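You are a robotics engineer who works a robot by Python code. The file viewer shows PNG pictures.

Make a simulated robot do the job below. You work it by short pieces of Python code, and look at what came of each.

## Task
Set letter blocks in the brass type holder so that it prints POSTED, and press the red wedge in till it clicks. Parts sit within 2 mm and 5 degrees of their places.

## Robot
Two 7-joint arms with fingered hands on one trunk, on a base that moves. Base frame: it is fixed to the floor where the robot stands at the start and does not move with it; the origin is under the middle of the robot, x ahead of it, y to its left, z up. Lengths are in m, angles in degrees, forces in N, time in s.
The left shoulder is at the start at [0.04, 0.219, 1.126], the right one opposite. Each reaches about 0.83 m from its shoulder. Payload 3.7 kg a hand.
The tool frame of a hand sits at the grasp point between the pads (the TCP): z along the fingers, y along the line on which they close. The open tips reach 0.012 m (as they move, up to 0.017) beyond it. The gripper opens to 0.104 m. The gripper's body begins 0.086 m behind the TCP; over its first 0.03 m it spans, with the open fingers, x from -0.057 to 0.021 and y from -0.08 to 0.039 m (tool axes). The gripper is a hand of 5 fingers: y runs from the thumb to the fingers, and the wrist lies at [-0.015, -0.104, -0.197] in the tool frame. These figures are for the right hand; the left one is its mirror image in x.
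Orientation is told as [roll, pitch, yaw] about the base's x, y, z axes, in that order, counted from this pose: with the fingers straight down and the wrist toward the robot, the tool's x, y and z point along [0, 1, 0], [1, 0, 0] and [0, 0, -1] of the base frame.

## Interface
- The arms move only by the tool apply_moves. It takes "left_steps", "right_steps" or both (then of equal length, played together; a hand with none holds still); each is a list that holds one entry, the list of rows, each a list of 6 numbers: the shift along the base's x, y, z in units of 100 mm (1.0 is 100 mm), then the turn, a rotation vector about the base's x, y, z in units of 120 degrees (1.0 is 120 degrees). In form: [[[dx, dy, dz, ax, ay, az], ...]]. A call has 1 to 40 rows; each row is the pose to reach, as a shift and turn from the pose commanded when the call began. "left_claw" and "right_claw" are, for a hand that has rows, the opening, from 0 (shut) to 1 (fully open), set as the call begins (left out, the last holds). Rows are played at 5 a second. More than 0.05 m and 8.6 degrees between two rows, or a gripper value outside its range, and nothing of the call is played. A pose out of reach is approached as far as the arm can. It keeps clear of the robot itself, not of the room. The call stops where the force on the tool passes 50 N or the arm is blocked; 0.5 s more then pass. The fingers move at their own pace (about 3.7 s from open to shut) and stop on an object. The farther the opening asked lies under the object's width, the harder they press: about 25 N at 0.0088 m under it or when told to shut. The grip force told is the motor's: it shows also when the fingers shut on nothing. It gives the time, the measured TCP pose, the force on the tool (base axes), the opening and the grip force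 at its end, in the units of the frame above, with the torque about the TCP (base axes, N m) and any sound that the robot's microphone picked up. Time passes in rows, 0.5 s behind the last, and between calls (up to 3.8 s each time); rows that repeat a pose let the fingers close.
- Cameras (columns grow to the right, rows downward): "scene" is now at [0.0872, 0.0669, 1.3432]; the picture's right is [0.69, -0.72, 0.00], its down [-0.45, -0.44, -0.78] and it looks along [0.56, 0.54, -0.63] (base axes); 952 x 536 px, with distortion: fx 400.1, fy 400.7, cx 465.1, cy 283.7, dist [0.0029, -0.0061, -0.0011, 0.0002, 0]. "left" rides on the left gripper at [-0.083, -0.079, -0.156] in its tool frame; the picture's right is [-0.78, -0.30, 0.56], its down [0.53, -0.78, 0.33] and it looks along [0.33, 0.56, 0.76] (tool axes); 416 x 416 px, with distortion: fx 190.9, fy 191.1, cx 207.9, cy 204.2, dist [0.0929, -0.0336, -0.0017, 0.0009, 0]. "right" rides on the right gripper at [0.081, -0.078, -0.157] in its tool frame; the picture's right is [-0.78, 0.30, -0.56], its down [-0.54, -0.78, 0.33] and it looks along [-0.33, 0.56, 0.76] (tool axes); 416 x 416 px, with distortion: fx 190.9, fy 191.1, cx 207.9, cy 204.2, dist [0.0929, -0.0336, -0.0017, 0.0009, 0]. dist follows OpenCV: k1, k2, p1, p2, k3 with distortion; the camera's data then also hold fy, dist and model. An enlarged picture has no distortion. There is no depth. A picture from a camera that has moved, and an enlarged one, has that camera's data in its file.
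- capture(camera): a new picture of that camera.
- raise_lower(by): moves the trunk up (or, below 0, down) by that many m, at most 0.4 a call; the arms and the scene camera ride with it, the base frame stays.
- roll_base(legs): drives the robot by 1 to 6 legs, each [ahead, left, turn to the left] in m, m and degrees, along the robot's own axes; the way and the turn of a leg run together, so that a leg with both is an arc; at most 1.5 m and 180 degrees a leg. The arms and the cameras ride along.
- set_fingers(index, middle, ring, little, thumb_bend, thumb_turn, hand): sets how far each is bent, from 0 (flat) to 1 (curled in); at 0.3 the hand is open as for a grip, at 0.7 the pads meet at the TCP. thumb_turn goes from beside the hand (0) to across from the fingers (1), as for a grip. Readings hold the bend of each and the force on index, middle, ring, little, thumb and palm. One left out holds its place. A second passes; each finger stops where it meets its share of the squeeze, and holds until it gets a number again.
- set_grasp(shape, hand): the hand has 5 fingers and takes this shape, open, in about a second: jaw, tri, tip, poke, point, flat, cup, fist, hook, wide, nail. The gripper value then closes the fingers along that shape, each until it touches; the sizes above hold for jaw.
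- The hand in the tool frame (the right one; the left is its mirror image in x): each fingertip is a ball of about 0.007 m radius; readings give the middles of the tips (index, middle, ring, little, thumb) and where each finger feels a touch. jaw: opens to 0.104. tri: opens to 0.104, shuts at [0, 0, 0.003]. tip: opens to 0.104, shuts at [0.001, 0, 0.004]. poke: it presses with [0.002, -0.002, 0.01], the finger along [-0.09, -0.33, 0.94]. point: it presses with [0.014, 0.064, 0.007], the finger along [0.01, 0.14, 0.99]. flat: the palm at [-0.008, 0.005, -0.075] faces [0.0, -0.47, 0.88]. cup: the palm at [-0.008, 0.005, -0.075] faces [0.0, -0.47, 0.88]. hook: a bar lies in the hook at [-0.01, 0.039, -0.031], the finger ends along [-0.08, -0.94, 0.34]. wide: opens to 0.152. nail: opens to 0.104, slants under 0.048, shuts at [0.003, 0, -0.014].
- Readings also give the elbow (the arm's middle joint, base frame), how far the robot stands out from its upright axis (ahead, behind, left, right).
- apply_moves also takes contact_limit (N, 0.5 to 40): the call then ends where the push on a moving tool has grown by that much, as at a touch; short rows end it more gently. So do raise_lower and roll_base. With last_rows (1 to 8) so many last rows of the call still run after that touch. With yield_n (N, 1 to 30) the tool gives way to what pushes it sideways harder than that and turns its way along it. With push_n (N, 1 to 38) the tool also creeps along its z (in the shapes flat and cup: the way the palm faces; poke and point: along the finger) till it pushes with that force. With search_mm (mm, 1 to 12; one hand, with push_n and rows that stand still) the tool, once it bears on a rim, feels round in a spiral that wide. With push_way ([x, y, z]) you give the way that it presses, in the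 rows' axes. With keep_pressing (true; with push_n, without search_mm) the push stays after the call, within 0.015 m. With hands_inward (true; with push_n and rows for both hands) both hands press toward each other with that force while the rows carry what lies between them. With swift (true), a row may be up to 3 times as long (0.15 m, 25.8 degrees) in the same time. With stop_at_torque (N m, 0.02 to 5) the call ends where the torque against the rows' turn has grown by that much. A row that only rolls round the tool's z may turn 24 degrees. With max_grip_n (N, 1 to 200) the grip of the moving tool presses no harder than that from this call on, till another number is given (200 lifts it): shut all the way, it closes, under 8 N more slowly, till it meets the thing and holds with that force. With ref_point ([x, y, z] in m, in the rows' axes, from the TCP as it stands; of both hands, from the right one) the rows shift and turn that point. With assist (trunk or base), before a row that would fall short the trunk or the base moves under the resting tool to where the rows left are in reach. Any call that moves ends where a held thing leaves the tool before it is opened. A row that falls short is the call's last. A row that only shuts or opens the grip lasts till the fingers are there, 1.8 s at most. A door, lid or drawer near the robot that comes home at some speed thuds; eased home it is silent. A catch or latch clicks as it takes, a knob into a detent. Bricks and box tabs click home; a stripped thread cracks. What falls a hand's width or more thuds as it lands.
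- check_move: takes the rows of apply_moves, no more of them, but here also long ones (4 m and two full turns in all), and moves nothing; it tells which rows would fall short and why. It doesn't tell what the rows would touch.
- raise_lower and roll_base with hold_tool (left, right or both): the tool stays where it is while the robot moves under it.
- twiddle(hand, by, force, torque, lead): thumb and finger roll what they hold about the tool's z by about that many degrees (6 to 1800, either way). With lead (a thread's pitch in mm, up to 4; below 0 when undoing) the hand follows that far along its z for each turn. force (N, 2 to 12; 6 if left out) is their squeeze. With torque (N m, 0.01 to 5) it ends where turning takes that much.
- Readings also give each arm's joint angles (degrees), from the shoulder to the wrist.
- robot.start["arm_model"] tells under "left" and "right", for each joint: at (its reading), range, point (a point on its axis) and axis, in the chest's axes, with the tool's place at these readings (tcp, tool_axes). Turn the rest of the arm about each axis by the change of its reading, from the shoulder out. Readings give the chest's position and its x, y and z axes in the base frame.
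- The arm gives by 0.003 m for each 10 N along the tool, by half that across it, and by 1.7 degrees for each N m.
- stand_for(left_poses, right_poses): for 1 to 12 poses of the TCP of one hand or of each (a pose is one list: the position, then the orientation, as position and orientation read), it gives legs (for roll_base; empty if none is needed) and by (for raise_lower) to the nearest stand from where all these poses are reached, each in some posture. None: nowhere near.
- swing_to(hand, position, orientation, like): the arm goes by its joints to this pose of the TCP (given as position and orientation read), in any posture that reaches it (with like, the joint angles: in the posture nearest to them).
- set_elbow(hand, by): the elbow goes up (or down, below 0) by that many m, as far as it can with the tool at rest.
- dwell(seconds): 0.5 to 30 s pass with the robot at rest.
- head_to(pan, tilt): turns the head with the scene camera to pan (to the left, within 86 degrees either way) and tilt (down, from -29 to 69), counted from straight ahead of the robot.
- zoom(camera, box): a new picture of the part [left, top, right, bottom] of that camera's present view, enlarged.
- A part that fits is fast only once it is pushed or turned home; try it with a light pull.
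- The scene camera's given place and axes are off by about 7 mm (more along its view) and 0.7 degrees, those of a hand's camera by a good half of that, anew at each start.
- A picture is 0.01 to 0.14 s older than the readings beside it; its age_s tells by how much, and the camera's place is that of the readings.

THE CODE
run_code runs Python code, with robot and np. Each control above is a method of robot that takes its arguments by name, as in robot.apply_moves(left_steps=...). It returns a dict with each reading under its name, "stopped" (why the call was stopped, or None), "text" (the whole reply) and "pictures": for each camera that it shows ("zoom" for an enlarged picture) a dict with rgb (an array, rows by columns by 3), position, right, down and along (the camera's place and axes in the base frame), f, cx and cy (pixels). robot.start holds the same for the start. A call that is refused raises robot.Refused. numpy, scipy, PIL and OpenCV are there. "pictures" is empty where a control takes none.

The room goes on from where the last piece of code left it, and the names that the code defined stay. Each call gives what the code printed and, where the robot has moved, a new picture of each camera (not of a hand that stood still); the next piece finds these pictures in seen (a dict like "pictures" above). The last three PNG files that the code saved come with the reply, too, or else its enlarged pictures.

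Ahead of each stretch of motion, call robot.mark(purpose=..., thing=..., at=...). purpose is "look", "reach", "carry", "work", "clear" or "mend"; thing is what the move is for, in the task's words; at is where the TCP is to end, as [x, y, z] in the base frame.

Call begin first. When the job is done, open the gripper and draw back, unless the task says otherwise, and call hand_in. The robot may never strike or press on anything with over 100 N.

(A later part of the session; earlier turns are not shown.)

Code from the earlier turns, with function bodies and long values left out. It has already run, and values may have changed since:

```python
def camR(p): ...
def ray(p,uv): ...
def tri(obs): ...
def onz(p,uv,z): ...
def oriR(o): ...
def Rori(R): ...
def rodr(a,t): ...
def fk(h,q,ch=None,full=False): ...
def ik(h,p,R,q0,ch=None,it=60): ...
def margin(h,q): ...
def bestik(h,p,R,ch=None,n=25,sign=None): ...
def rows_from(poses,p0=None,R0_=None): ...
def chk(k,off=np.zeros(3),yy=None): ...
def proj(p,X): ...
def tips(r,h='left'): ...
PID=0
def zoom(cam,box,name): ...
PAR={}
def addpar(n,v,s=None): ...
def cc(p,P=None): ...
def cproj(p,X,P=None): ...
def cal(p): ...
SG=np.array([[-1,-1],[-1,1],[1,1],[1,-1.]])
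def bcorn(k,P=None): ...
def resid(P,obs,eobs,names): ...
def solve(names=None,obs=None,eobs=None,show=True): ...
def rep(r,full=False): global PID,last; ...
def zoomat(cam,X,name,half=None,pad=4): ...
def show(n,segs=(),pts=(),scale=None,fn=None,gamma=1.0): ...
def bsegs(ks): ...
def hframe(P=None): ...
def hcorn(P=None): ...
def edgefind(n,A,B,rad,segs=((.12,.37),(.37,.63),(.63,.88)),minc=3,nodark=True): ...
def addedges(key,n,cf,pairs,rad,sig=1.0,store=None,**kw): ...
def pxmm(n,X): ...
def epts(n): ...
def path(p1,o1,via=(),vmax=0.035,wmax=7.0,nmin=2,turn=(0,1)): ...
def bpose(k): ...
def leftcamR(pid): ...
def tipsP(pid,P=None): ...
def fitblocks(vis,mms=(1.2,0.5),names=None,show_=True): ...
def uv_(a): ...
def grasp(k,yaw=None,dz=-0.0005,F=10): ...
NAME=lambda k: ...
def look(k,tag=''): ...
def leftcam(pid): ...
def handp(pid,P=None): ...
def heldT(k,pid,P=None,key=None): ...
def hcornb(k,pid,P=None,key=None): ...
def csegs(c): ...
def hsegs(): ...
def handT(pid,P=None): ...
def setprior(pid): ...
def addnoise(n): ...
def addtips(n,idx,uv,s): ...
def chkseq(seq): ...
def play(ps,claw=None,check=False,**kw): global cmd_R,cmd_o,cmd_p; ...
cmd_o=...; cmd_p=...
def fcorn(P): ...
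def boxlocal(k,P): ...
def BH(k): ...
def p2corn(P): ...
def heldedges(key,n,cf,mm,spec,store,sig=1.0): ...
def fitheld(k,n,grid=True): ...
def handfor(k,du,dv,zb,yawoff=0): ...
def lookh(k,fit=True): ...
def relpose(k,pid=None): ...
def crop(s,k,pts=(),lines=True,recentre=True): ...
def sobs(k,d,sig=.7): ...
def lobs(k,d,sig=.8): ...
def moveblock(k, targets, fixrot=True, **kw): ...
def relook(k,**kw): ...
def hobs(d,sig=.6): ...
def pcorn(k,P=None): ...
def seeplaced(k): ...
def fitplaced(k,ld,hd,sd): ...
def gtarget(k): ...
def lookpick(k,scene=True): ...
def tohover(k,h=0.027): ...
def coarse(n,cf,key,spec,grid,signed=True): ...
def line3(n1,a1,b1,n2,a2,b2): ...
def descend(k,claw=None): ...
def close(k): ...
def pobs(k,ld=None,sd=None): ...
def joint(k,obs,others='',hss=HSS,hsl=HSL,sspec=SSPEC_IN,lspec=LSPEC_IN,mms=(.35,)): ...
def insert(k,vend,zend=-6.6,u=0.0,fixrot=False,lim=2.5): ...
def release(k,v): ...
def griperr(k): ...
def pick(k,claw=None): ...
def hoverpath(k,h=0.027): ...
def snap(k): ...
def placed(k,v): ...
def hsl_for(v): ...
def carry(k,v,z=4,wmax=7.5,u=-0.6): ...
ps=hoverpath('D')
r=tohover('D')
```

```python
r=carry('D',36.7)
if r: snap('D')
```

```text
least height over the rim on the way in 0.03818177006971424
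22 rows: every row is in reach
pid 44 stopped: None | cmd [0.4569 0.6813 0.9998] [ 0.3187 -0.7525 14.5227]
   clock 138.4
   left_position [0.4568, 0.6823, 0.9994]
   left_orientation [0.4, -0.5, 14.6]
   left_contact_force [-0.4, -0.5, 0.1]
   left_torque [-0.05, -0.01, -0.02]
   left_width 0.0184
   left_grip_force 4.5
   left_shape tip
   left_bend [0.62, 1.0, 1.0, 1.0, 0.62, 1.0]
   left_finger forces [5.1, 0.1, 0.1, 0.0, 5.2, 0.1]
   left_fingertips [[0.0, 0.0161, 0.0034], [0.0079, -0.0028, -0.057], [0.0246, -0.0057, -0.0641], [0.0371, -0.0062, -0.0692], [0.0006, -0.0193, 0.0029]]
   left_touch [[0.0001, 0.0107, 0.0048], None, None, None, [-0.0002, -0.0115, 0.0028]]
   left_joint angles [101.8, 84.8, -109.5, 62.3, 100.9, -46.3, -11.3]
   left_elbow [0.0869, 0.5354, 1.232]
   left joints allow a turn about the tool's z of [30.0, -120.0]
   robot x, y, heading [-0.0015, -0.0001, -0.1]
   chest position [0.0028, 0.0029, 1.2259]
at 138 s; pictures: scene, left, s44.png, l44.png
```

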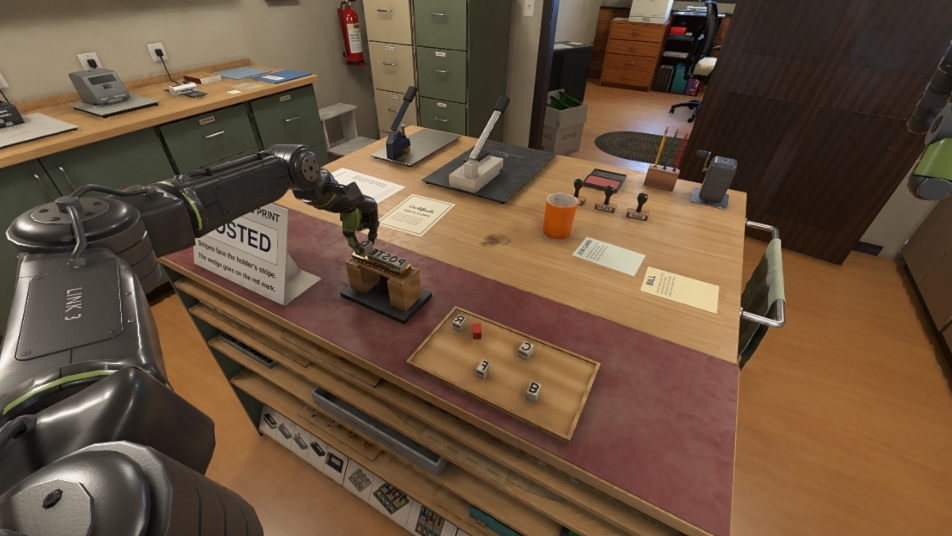

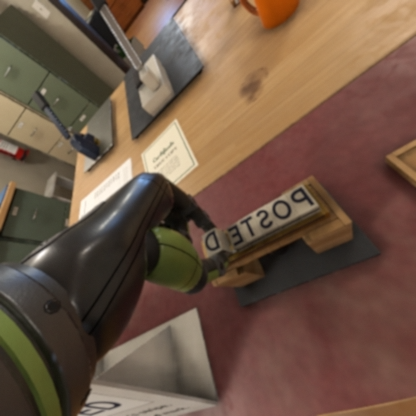

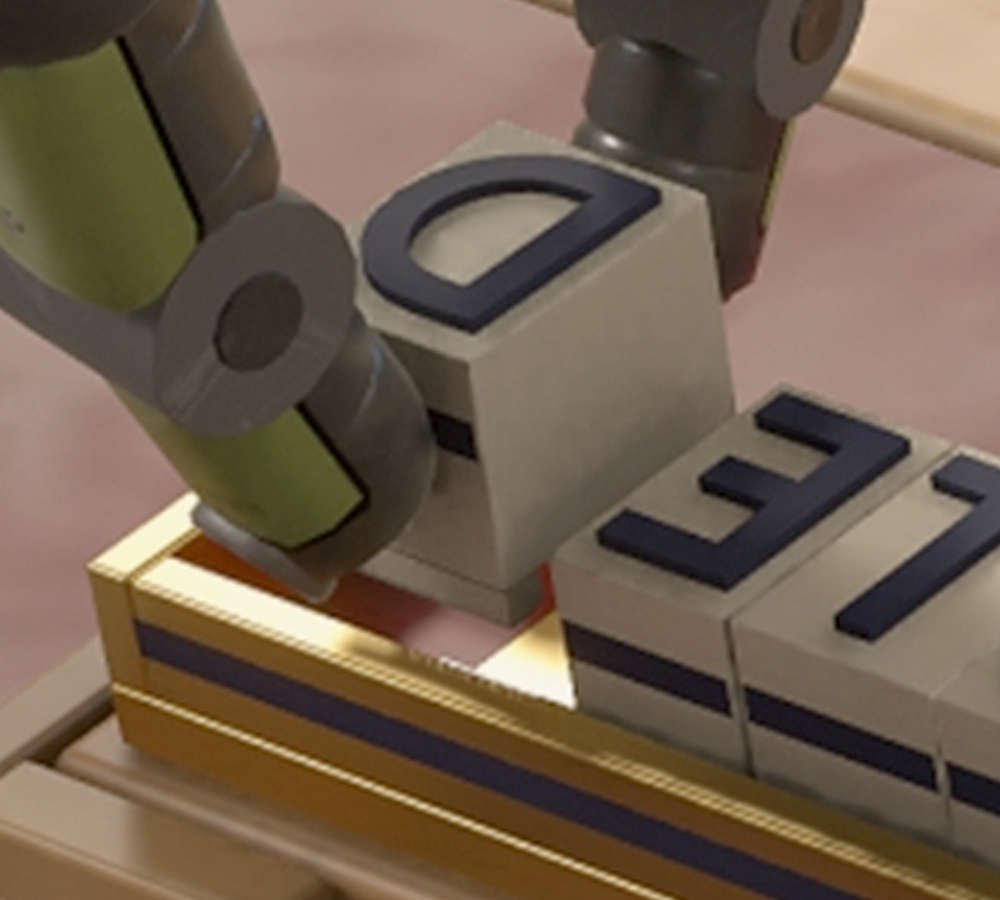

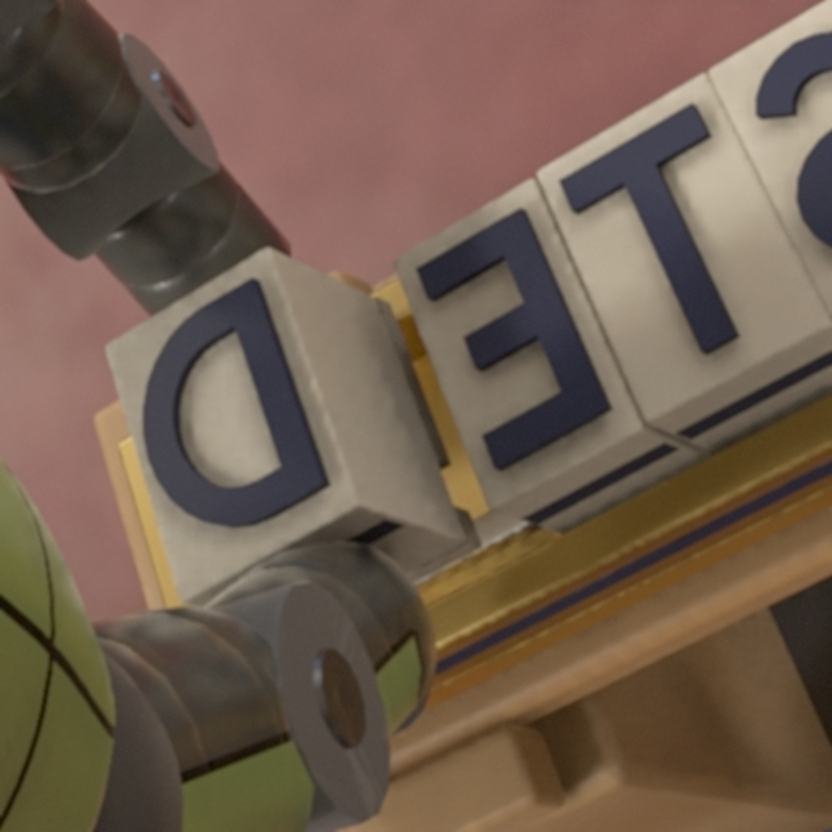

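```python
ob=[sobs('D',{2:(501,120),3:(705,195),0:(471,361),4:(511,629)}),lobs('D',{3:(270,245),2:(106,347),0:(360,505),1:(181,607),4:(481,546),7:(387,302)}),hobs({2:(118,443)})]+pobs('E',{3:(534,175),2:(396,261),0:(643,425),1:(490,511)},{2:(783,382),3:(951,445),0:(728,621),1:(552,553)})
HSS=[((0,1),((.03,.15),(.15,.3),(.3,.5),(.55,.7),(.7,.85),(.85,.95))),((1,2),((.05,.3),)),((3,0),((.1,.5),(.5,.9)))]
st=joint('D',ob,'E',hss=HSS,hsl=hsl_for(36.7))
```

```text
corners only [ 0.3665 37.6294  4.272 ] [0.8437 0.3838 0.3452]
held [-0.6805 -0.2228  3.4599] [ 0.4651  1.0123 -0.3174] rms 1.0319940331699282
bottom centre in holder mm [ 0.3693 37.6635  4.2424] rot [0.871  0.4764 0.3845] hand [0.4578 0.6823 1.0001] [ 0.4073 -0.5423 14.6396] n [-1.1695  0.1271 -0.1601] [-0.0885 -0.1533 -0.0203]
placed E [ 0.1134 16.154  -9.1632] [-0.0217  0.1477  0.3386]
at 138 s; pictures: s44.png, l44.png
```

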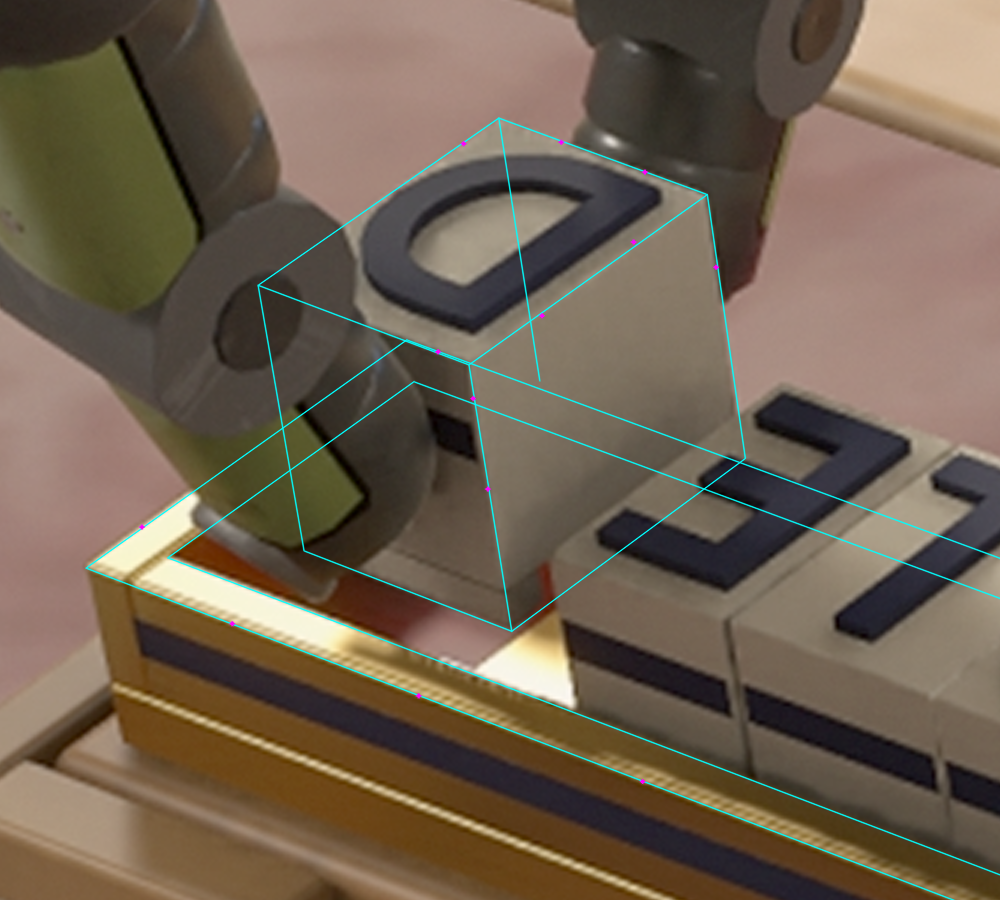

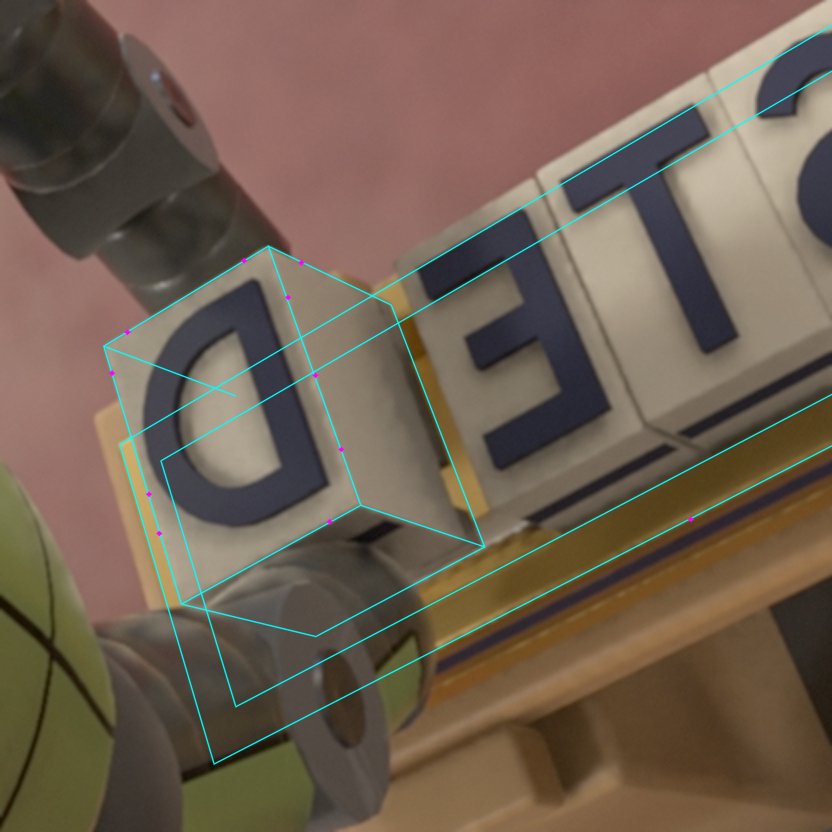

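```python
r=insert('D',32.1,zend=-5.7,u=0.05)
snap('D')
```

```text
pid 45 stopped: stopped in row 13 (left hand): the force on the tool changed by as much as was asked; the commanded pose now lies on the row's line, as far along as the tool got | cmd [0.458  0.6758 0.9899] [ 0.3187 -0.7525 14.5227]
   clock 142.3
   left_position [0.4573, 0.6763, 0.9887]
   left_orientation [0.4, -0.5, 14.6]
   left_contact_force [0.7, 1.0, 0.7]
   left_torque [0.02, 0.02, -0.01]
   left_width 0.017
   left_grip_force 4.8
   left_shape tip
   left_bend [0.62, 1.0, 1.0, 1.0, 0.63, 1.0]
   left_finger forces [5.4, 0.0, 0.0, 0.1, 5.0, 0.0]
   left_fingertips [[0.0, 0.0161, 0.0034], [0.0079, -0.0028, -0.057], [0.0253, -0.0052, -0.0636], [0.0371, -0.0062, -0.0692], [0.0006, -0.0193, 0.0029]]
   left_touch [[0.0, 0.0114, 0.0037], None, None, None, [-0.0005, -0.0124, 0.0034]]
   left_joint angles [100.4, 85.1, -109.7, 63.9, 100.4, -44.5, -9.8]
   left_elbow [0.0866, 0.5353, 1.2251]
   left joints allow a turn about the tool's z of [40.0, -120.0]
   robot x, y, heading [-0.0015, -0.0001, -0.1]
   chest position [0.0028, 0.0032, 1.2259]
   stopped in row 13 (left hand) the force on the tool changed by as much as was asked; the commanded pose now lies on the row's line, as far along as the tool got
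at 142 s; pictures: scene, left, s45.png, l45.png
```

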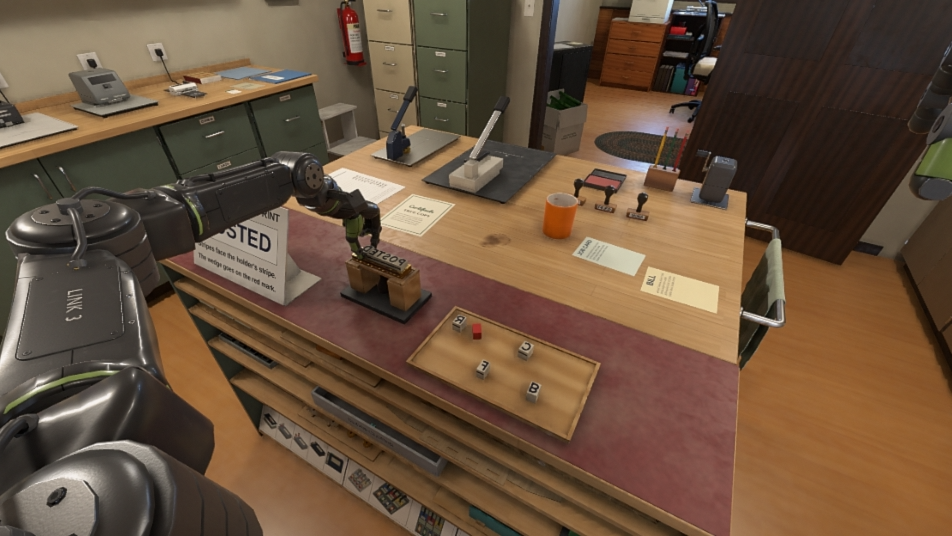

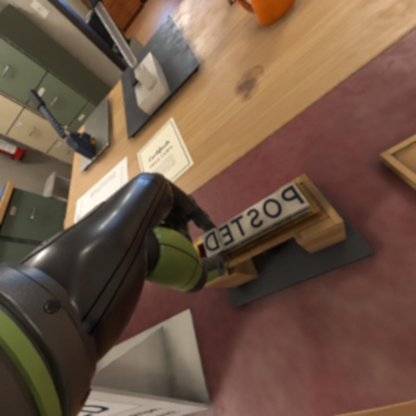

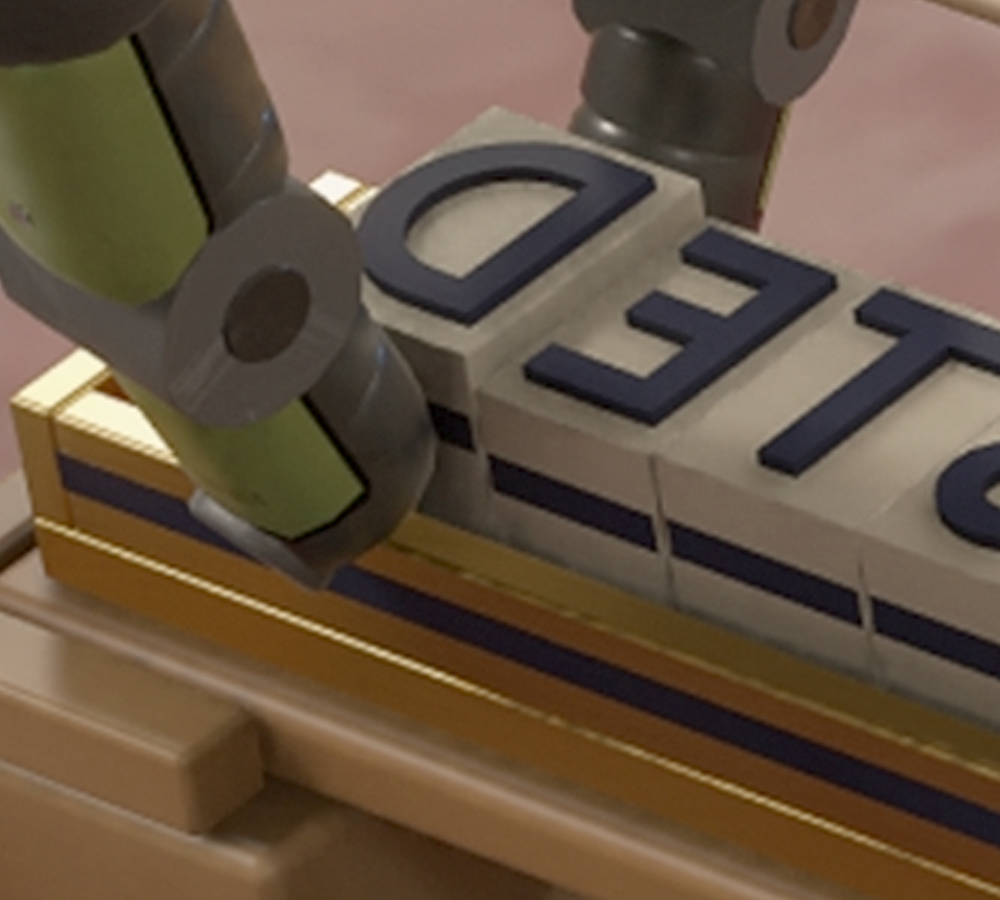

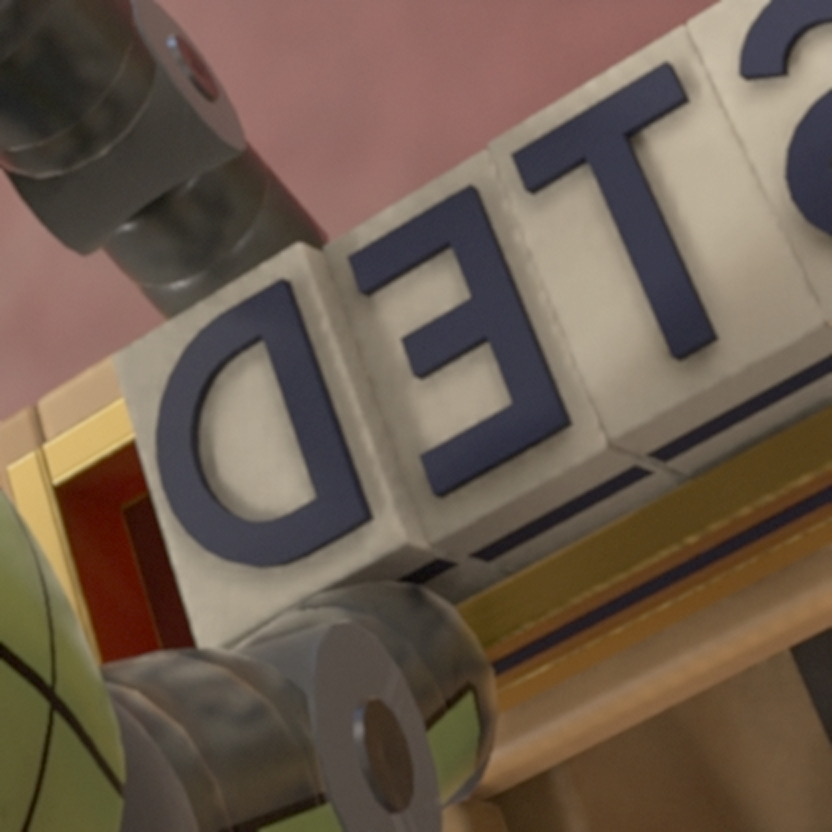

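```python
cmd_p=cmd_p+0.0005*hframe()[2]
release('D',32.6)
ps=hoverpath('W');play(ps+[(gtarget('W')[0],ps[-1][1])],check='only')
```

```text
pid 46 stopped: None | cmd [0.4578 0.6763 0.9899] [ 0.3187 -0.7525 14.5227]
   clock 144.2
   left_position [0.4572, 0.6759, 0.9888]
   left_orientation [0.4, -0.5, 14.6]
   left_contact_force [-0.1, 0.0, 0.9]
   left_mean force [-0.16, 0.17, 0.06]
   left_torque [-0.02, 0.01, -0.01]
   left_width 0.0367
   left_grip_force 0.0
   left_shape tip
   left_bend [0.54, 0.93, 0.95, 0.96, 0.56, 1.0]
   left_finger forces [0.0, 0.1, 0.1, 0.1, 0.0, 0.0]
   left_fingertips [[0.0, 0.0267, 0.004], [0.008, -0.0024, -0.0464], [0.0245, -0.0065, -0.055], [0.0358, -0.0076, -0.0621], [0.0002, -0.0274, 0.0032]]
   left_joint angles [100.4, 85.0, -109.7, 63.9, 100.5, -44.5, -9.8]
   left_elbow [0.0852, 0.5339, 1.227]
   left joints allow a turn about the tool's z of [40.0, -120.0]
   robot x, y, heading [-0.0015, -0.0001, -0.1]
   chest position [0.0027, 0.0028, 1.2259]
17 rows: every row is in reach
at 144 s; pictures: scene, left, s46.png, l46.png
```

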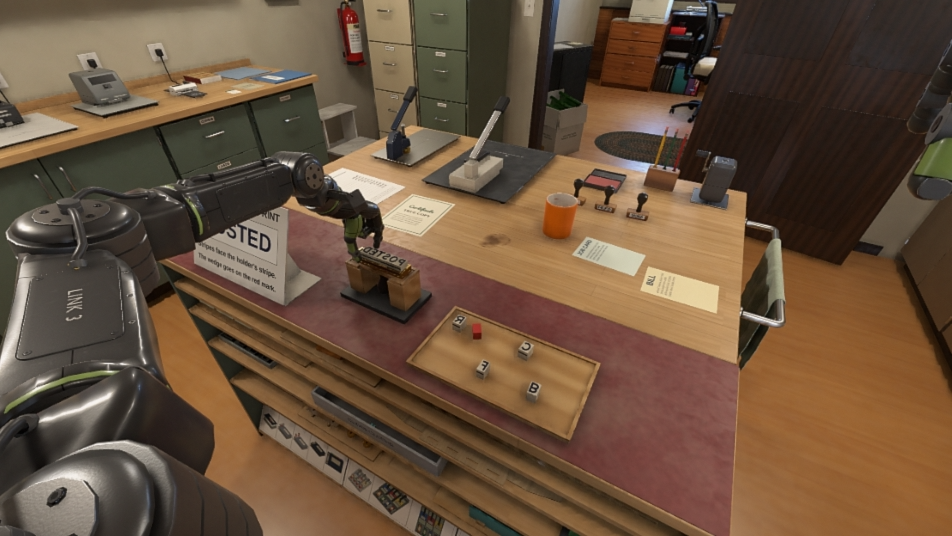

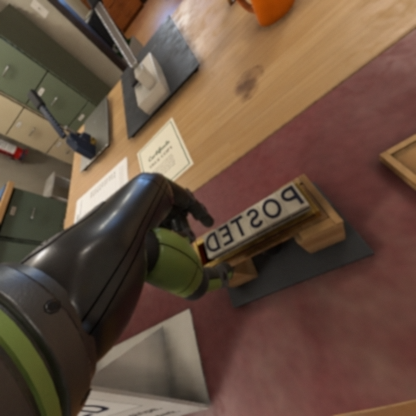

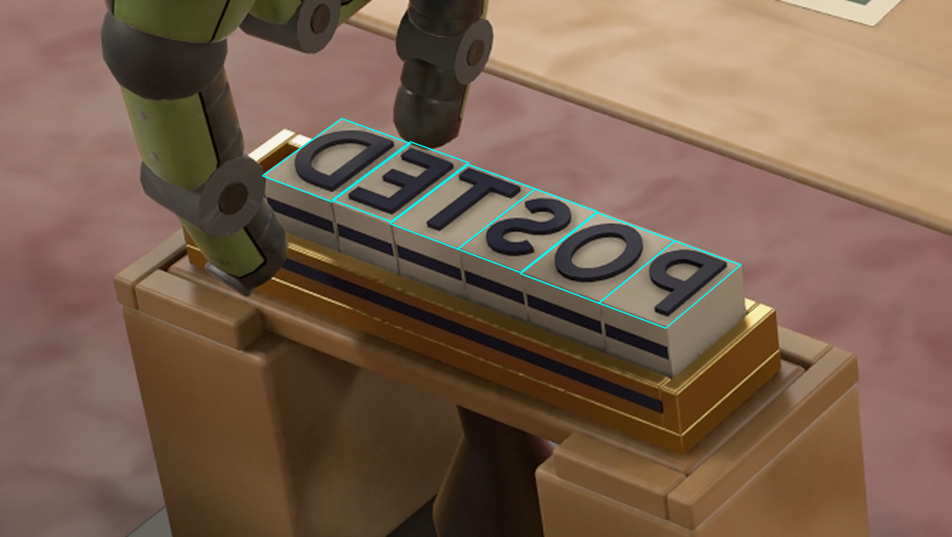

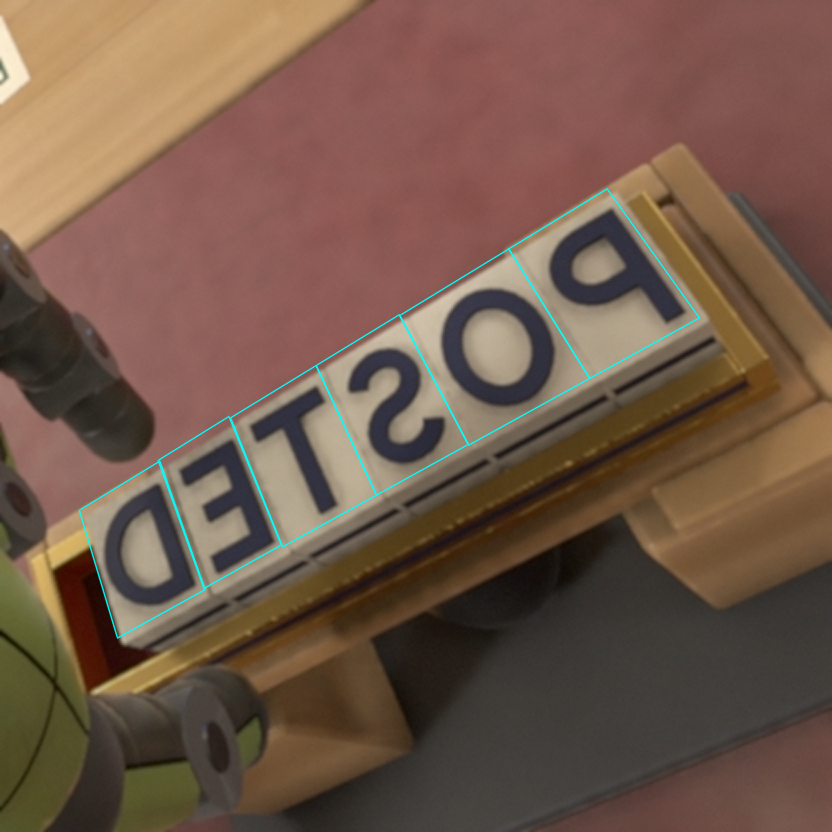

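```python
PAR['wdg'][2]=BH('W');print(PAR['wdg'],PAR['b_W'])
r=tohover('W')
if r:
    lookpick('W');show('l%d'%PID,gamma=.6,fn='wraw.png')
```

```text
[0.0241 0.9083 0.0195] [0.5106 0.4233 0.8096 0.0161]
16 rows: every row is in reach
pid 47 stopped: None | cmd [0.5102 0.4233 0.932 ] [ 0.     0.    46.389]
   clock 147.7
   left_position [0.51, 0.4227, 0.9319]
   left_orientation [0.1, -0.2, 46.3]
   left_contact_force [-0.6, 0.3, 0.4]
   left_torque [0.03, 0.01, 0.0]
   left_width 0.0367
   left_grip_force 0.0
   left_shape tip
   left_bend [0.54, 0.93, 0.95, 0.96, 0.56, 1.0]
   left_finger forces [0.0, 0.1, 0.0, 0.0, 0.1, 0.0]
   left_fingertips [[-0.0002, 0.0265, 0.0038], [0.008, -0.0024, -0.0464], [0.0245, -0.0065, -0.055], [0.0358, -0.0076, -0.0621], [0.0002, -0.0274, 0.0032]]
   left_joint angles [92.9, 65.6, -112.0, 101.1, 47.7, -70.2, 95.8]
   left_elbow [0.1888, 0.4994, 1.2297]
   left joints allow a turn about the tool's z of [60.0, -130.0]
   robot x, y, heading [-0.0015, -0.0001, -0.1]
   chest position [0.0036, 0.0015, 1.2263]
hand [0.5099 0.4235 0.9321] [ 0.0935 -0.2025 46.3077] n [-0.2928  0.3809  0.1736] | from grasp u,v,z -0.0706891248374064 0.39881909370825525 27.128164323513726 yaw 46.38904293848271
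at 148 s; pictures: scene, left, l47.png, s47.png, wraw.png
```

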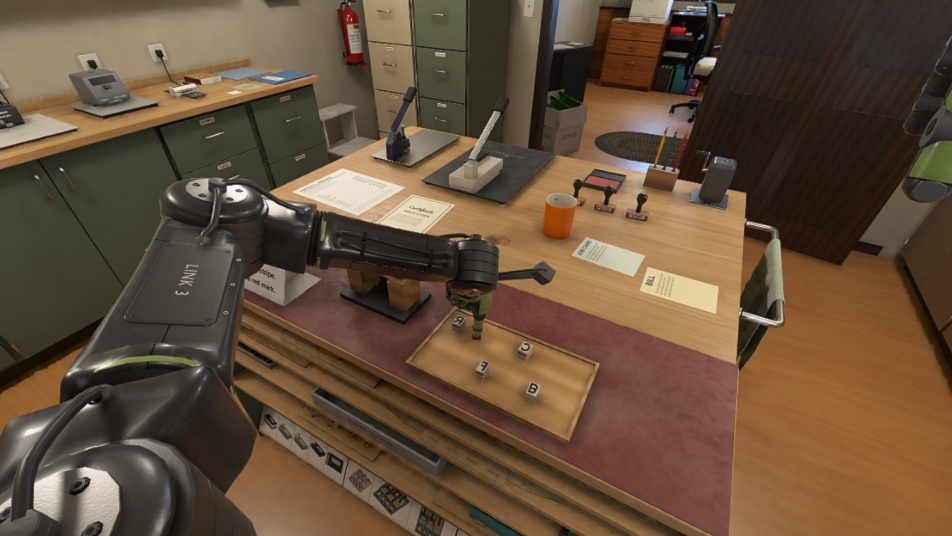

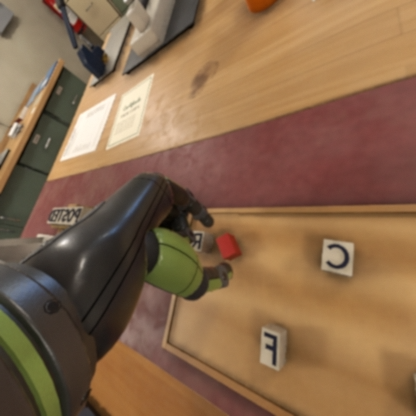

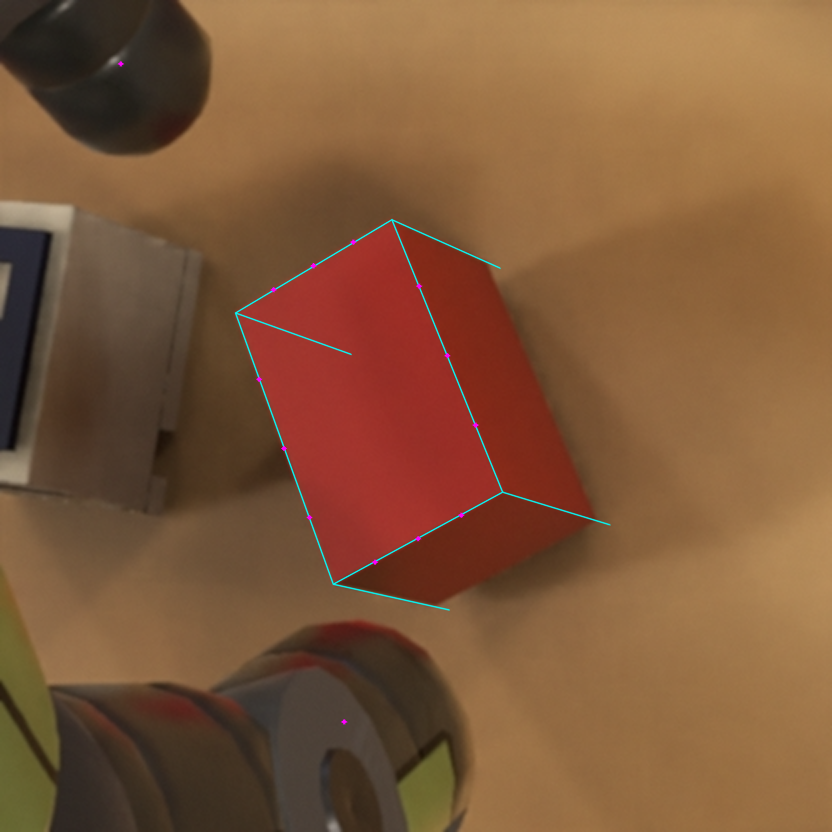

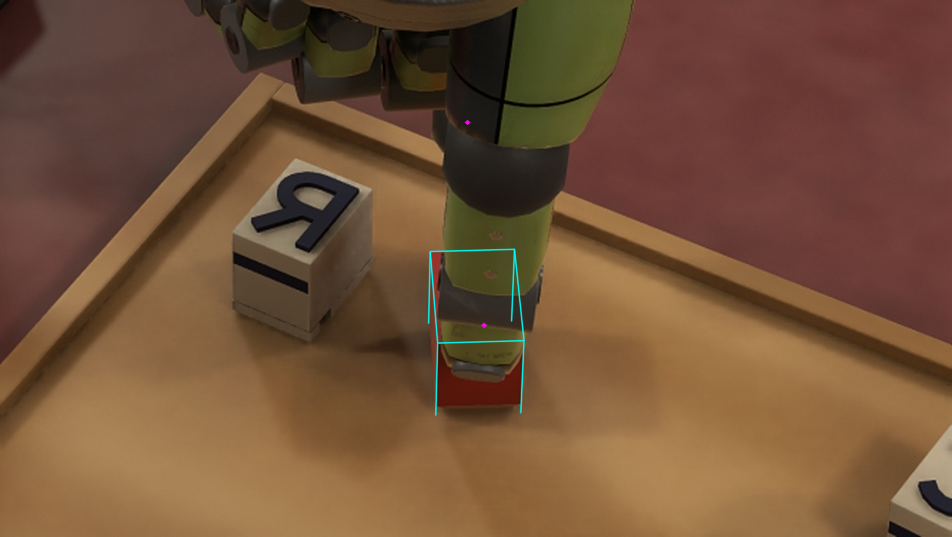

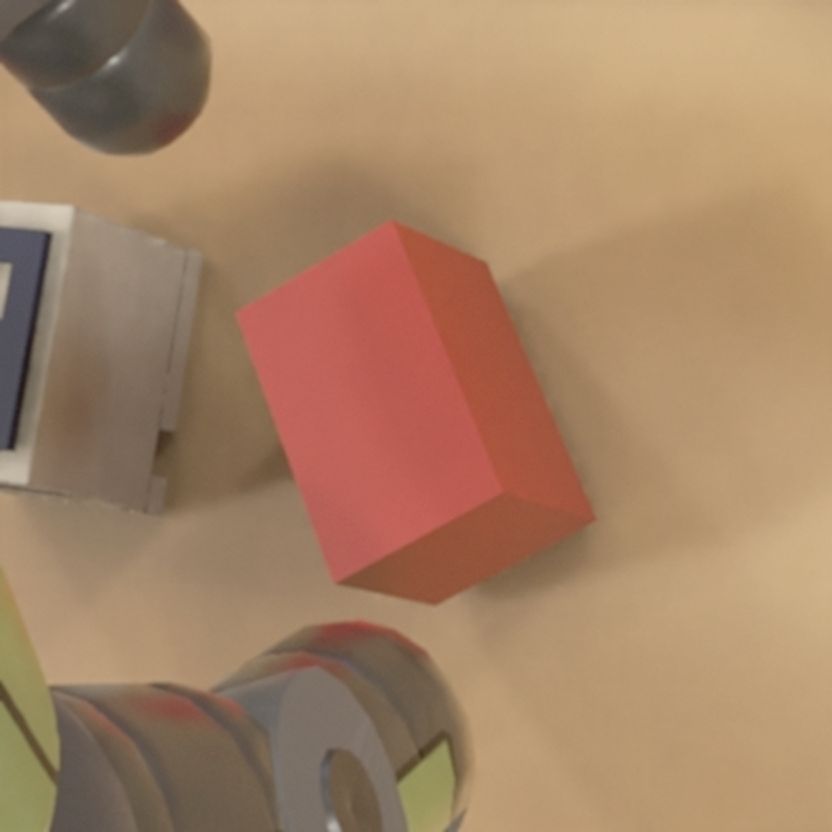

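```python
def boxlocal(k,P):
    w=P['b_'+k][3]; L,zt,H=P['blk']
    if k=='W': L=P['wdg'][0]; H=0.017
    T=np.c_[SG[:,0]*L/2,SG[:,1]*w/2,np.zeros(4)]; return np.vstack([T,T-[0,0,H]])
PAR['wdg'][2]=0.017
GZ=-0.0028
pick('W')
```

```text
from grasp -0.0706891248374064 0.39881909370825525 26.62816432351378
7 rows: every row is in reach
pid 48 stopped: None | cmd [0.5106 0.423  0.9054] [ 0.     0.    46.389]
   clock 149.2
   left_position [0.5093, 0.4229, 0.9059]
   left_orientation [0.1, -0.2, 46.3]
   left_contact_force [0.8, -0.3, -0.5]
   left_torque [0.02, 0.0, -0.04]
   left_width 0.0367
   left_grip_force 0.0
   left_shape tip
   left_bend [0.54, 0.93, 0.95, 0.96, 0.56, 1.0]
   left_finger forces [0.0, 0.1, 0.0, 0.0, 0.1, 0.0]
   left_fingertips [[-0.0002, 0.0265, 0.0038], [0.008, -0.0024, -0.0464], [0.0245, -0.0065, -0.055], [0.0358, -0.0076, -0.0621], [0.0002, -0.0274, 0.0032]]
   left_joint angles [89.3, 64.4, -112.4, 99.4, 45.2, -67.6, 98.2]
   left_elbow [0.1928, 0.4973, 1.2195]
   left joints allow a turn about the tool's z of [50.0, -130.0]
   robot x, y, heading [-0.0015, -0.0001, -0.1]
   chest position [0.0035, 0.0015, 1.2262]
hand [0.5098 0.4232 0.9056] [ 0.0654 -0.1891 46.2896] n [ 0.2838 -0.8441  0.1123] | from grasp u,v,z -0.3701315306906255 0.25942675724968006 0.10394088176146621 yaw 46.38904293848271
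pid 49 stopped: None | cmd [0.5106 0.423  0.9054] [ 0.     0.    46.389]
   clock 150.9
   left_position [0.5093, 0.423, 0.9061]
   left_orientation [0.1, -0.2, 46.3]
   left_contact_force [-0.2, 0.8, 0.5]
   left_mean force [-0.08, 0.09, 0.18]
   left_torque [0.01, 0.0, 0.0]
   left_width 0.0157
   left_grip_force 5.2
   left_shape tip
   left_bend [0.63, 0.98, 1.0, 1.0, 0.62, 1.0]
   left_finger forces [6.8, 0.0, 0.0, 0.0, 6.8, 0.0]
   left_fingertips [[-0.0012, 0.0146, 0.0051], [0.0074, -0.0033, -0.0538], [0.0241, -0.0071, -0.0617], [0.0368, -0.0073, -0.068], [0.0006, -0.0193, 0.0028]]
   left_touch [[-0.0003, 0.0101, 0.0038], None, None, None, [0.0002, -0.0136, 0.0022]]
   left_joint angles [89.4, 64.4, -112.4, 99.4, 45.2, -67.6, 98.2]
   left_elbow [0.1928, 0.4973, 1.2195]
   left joints allow a turn about the tool's z of [50.0, -130.0]
   robot x, y, heading [-0.0015, -0.0001, -0.1]
   chest position [0.0035, 0.0015, 1.2262]
held W u,v,z mm [-2.1331 -0.8886  2.7075] rot deg [-0.5782  0.3277 -1.2523] rms 0.3465951869098788
at 151 s; pictures: scene, left, l48.png, l49.png
```

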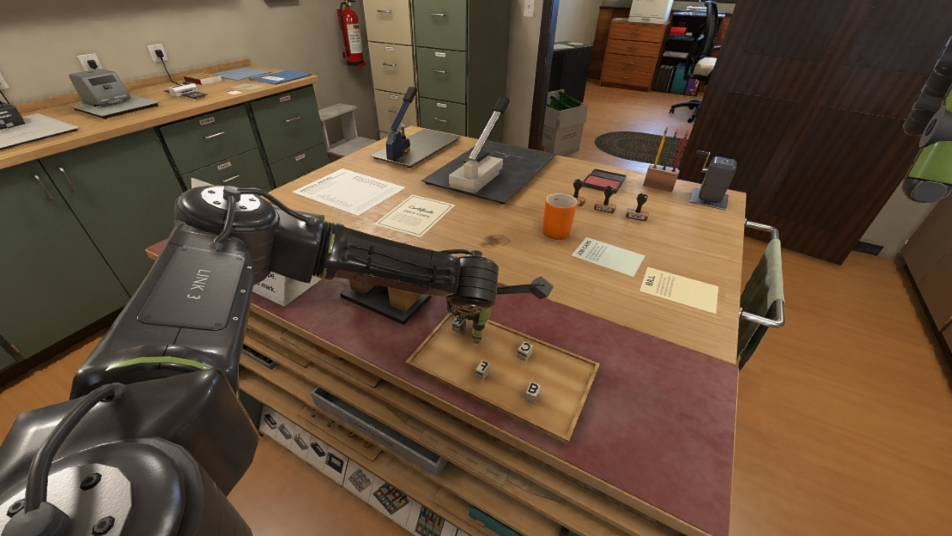

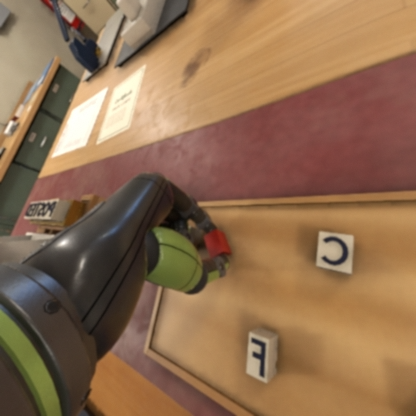

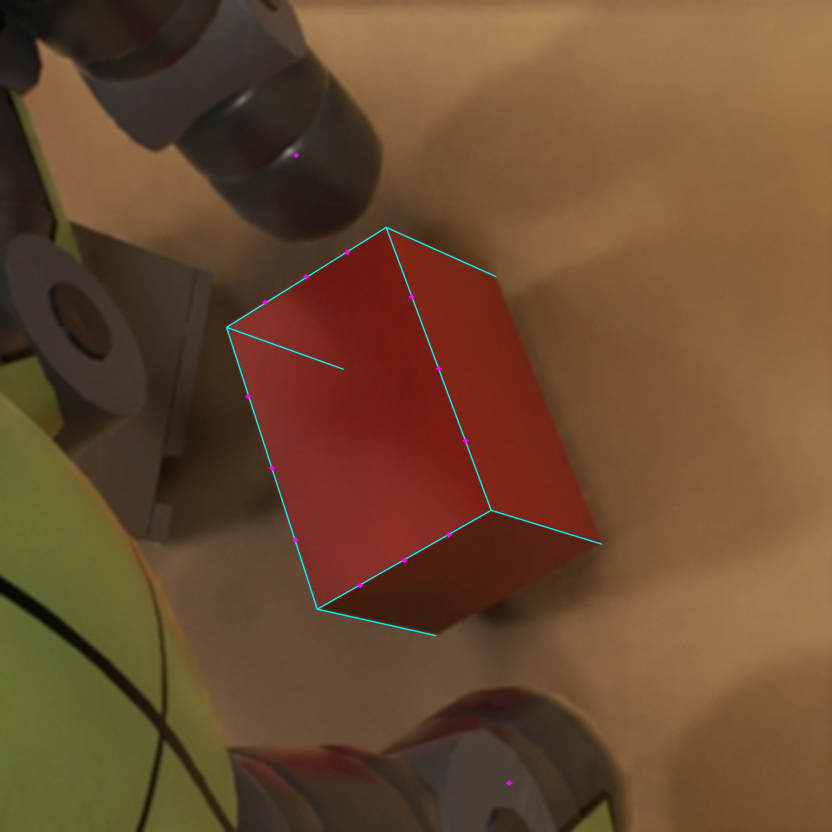

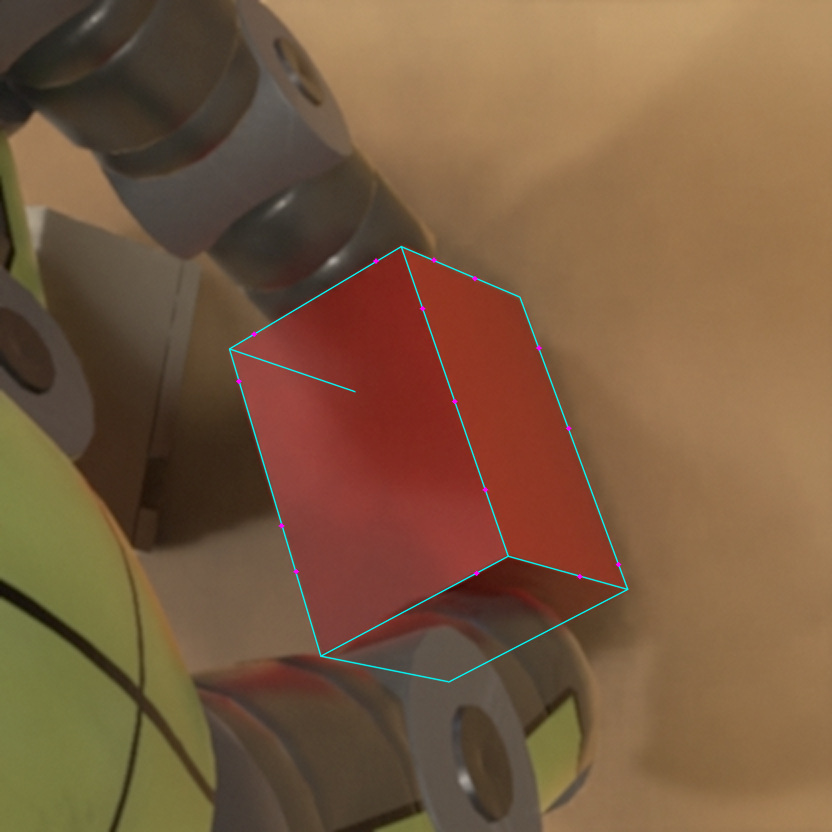

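```python
h0=PAR['h_W'].copy()
robot.mark(purpose='carry',thing='red wedge',at=[float(x) for x in handfor('W',0,0.0503,-0.002)[0]])
r=play([(cmd_p+[0,0,d],cmd_o) for d in (0.001,0.002,0.0035,0.005,0.0065,0.008,0.010)])
n='l%d'%PID;zoomat('left',hcornb('W',PID),n,pad=12);addnoise(n)
uv,st=fitheld('W',n);d=PAR['h_W']-h0;print('change',d[:3]*1000,np.degrees(d[3:]))
if np.abs(d[:3]).max()<0.0002 and np.abs(d[3:]).max()<0.01:
    r=carry('W',53.2,z=6.5,u=-0.5)
    if r: snap('W')
else: show(n,csegs(hcornb('W',PID)),uv)
```

```text
pid 50 stopped: None | cmd [0.5106 0.423  0.9154] [ 0.     0.    46.389]
   clock 153.0
   left_position [0.5104, 0.4239, 0.9156]
   left_orientation [0.0, -0.2, 46.3]
   left_contact_force [-0.1, 0.7, 0.3]
   left_torque [0.01, 0.0, -0.02]
   left_width 0.0153
   left_grip_force 5.4
   left_shape tip
   left_bend [0.63, 0.99, 1.0, 1.0, 0.62, 1.0]
   left_finger forces [6.4, 0.0, 0.0, 0.1, 6.4, 0.0]
   left_fingertips [[-0.0012, 0.0146, 0.0051], [0.0079, -0.0029, -0.0555], [0.0252, -0.0055, -0.0647], [0.0363, -0.0069, -0.0688], [0.0002, -0.0203, 0.0025]]
   left_touch [[-0.0012, 0.0102, 0.0053], None, None, None, [0.0003, -0.0147, 0.0037]]
   left_joint angles [90.4, 65.0, -111.7, 100.1, 46.1, -68.7, 97.2]
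   left_elbow [0.1902, 0.499, 1.2206]
   left joints allow a turn about the tool's z of [50.0, -130.0]
   robot x, y, heading [-0.0015, -0.0001, -0.1]
   chest position [0.0035, 0.0015, 1.2262]
held W u,v,z mm [-2.3801 -0.9592  2.714 ] rot deg [-0.5266 -0.1073 -1.2962] rms 0.33272192596525046
change [-0.247  -0.0706  0.0064] [ 0.0516 -0.435  -0.0439]
at 153 s; pictures: scene, left, l50.png
```

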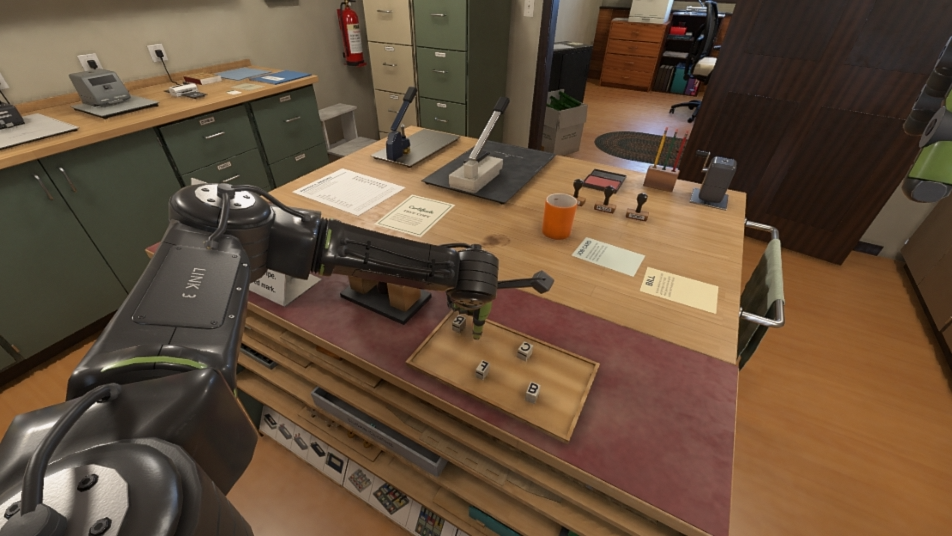

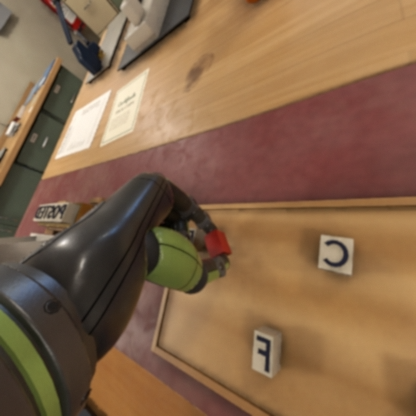

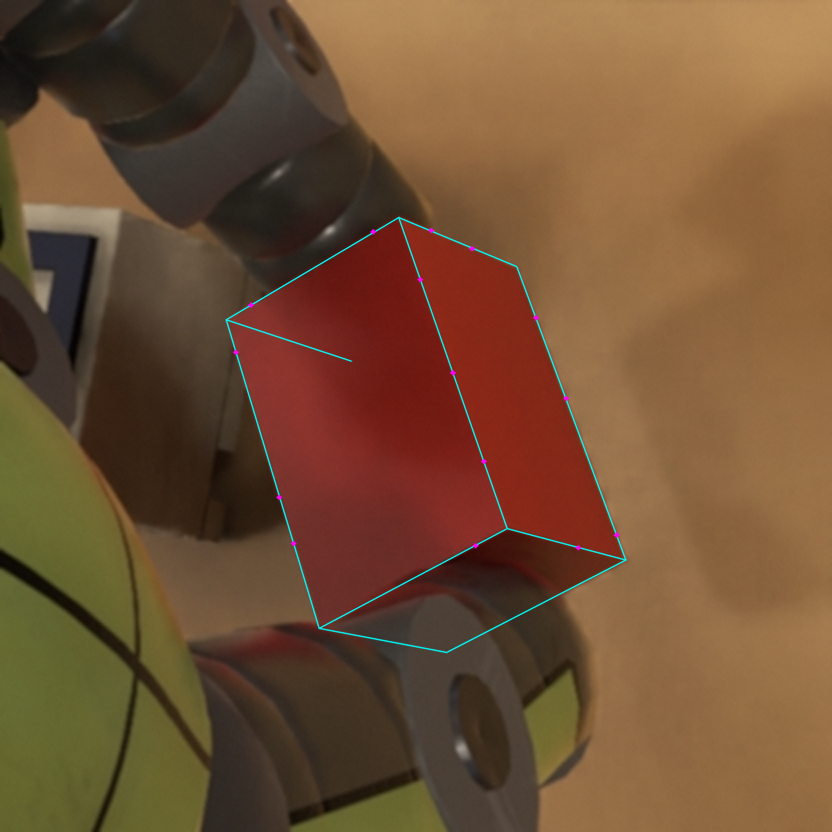

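```python
r=carry('W',53.0,z=6.5,u=-0.6)
if r: snap('W')
```

```text
least height over the rim on the way in 0.0370735844253669
23 rows: every row is in reach
pid 51 stopped: None | cmd [0.4543 0.6984 0.9988] [ 0.5278  0.1013 15.242 ]
   clock 157.7
   left_position [0.454, 0.6993, 0.9989]
   left_orientation [0.6, 0.0, 15.1]
   left_contact_force [-0.1, 0.9, 0.9]
   left_torque [0.01, 0.03, 0.0]
   left_width 0.0146
   left_grip_force 5.0
   left_shape tip
   left_bend [0.63, 0.99, 1.0, 1.0, 0.63, 1.0]
   left_finger forces [6.3, 0.0, 0.0, 0.0, 6.3, 0.0]
   left_fingertips [[-0.0012, 0.0146, 0.0051], [0.0079, -0.0029, -0.0555], [0.0252, -0.0055, -0.0647], [0.0363, -0.0069, -0.0688], [-0.0014, -0.0202, 0.0032]]
   left_touch [[-0.0006, 0.01, 0.0054], None, None, None, [-0.0011, -0.0141, 0.0027]]
   left_joint angles [94.1, 83.3, -101.1, 56.7, 103.0, -48.0, -15.6]
   left_elbow [0.0962, 0.5324, 1.2275]
   left joints allow a turn about the tool's z of [30.0, -110.0]
   robot x, y, heading [-0.0015, -0.0001, -0.1]
   chest position [0.0019, 0.0043, 1.2258]
at 158 s; pictures: scene, left, s51.png, l51.png
```

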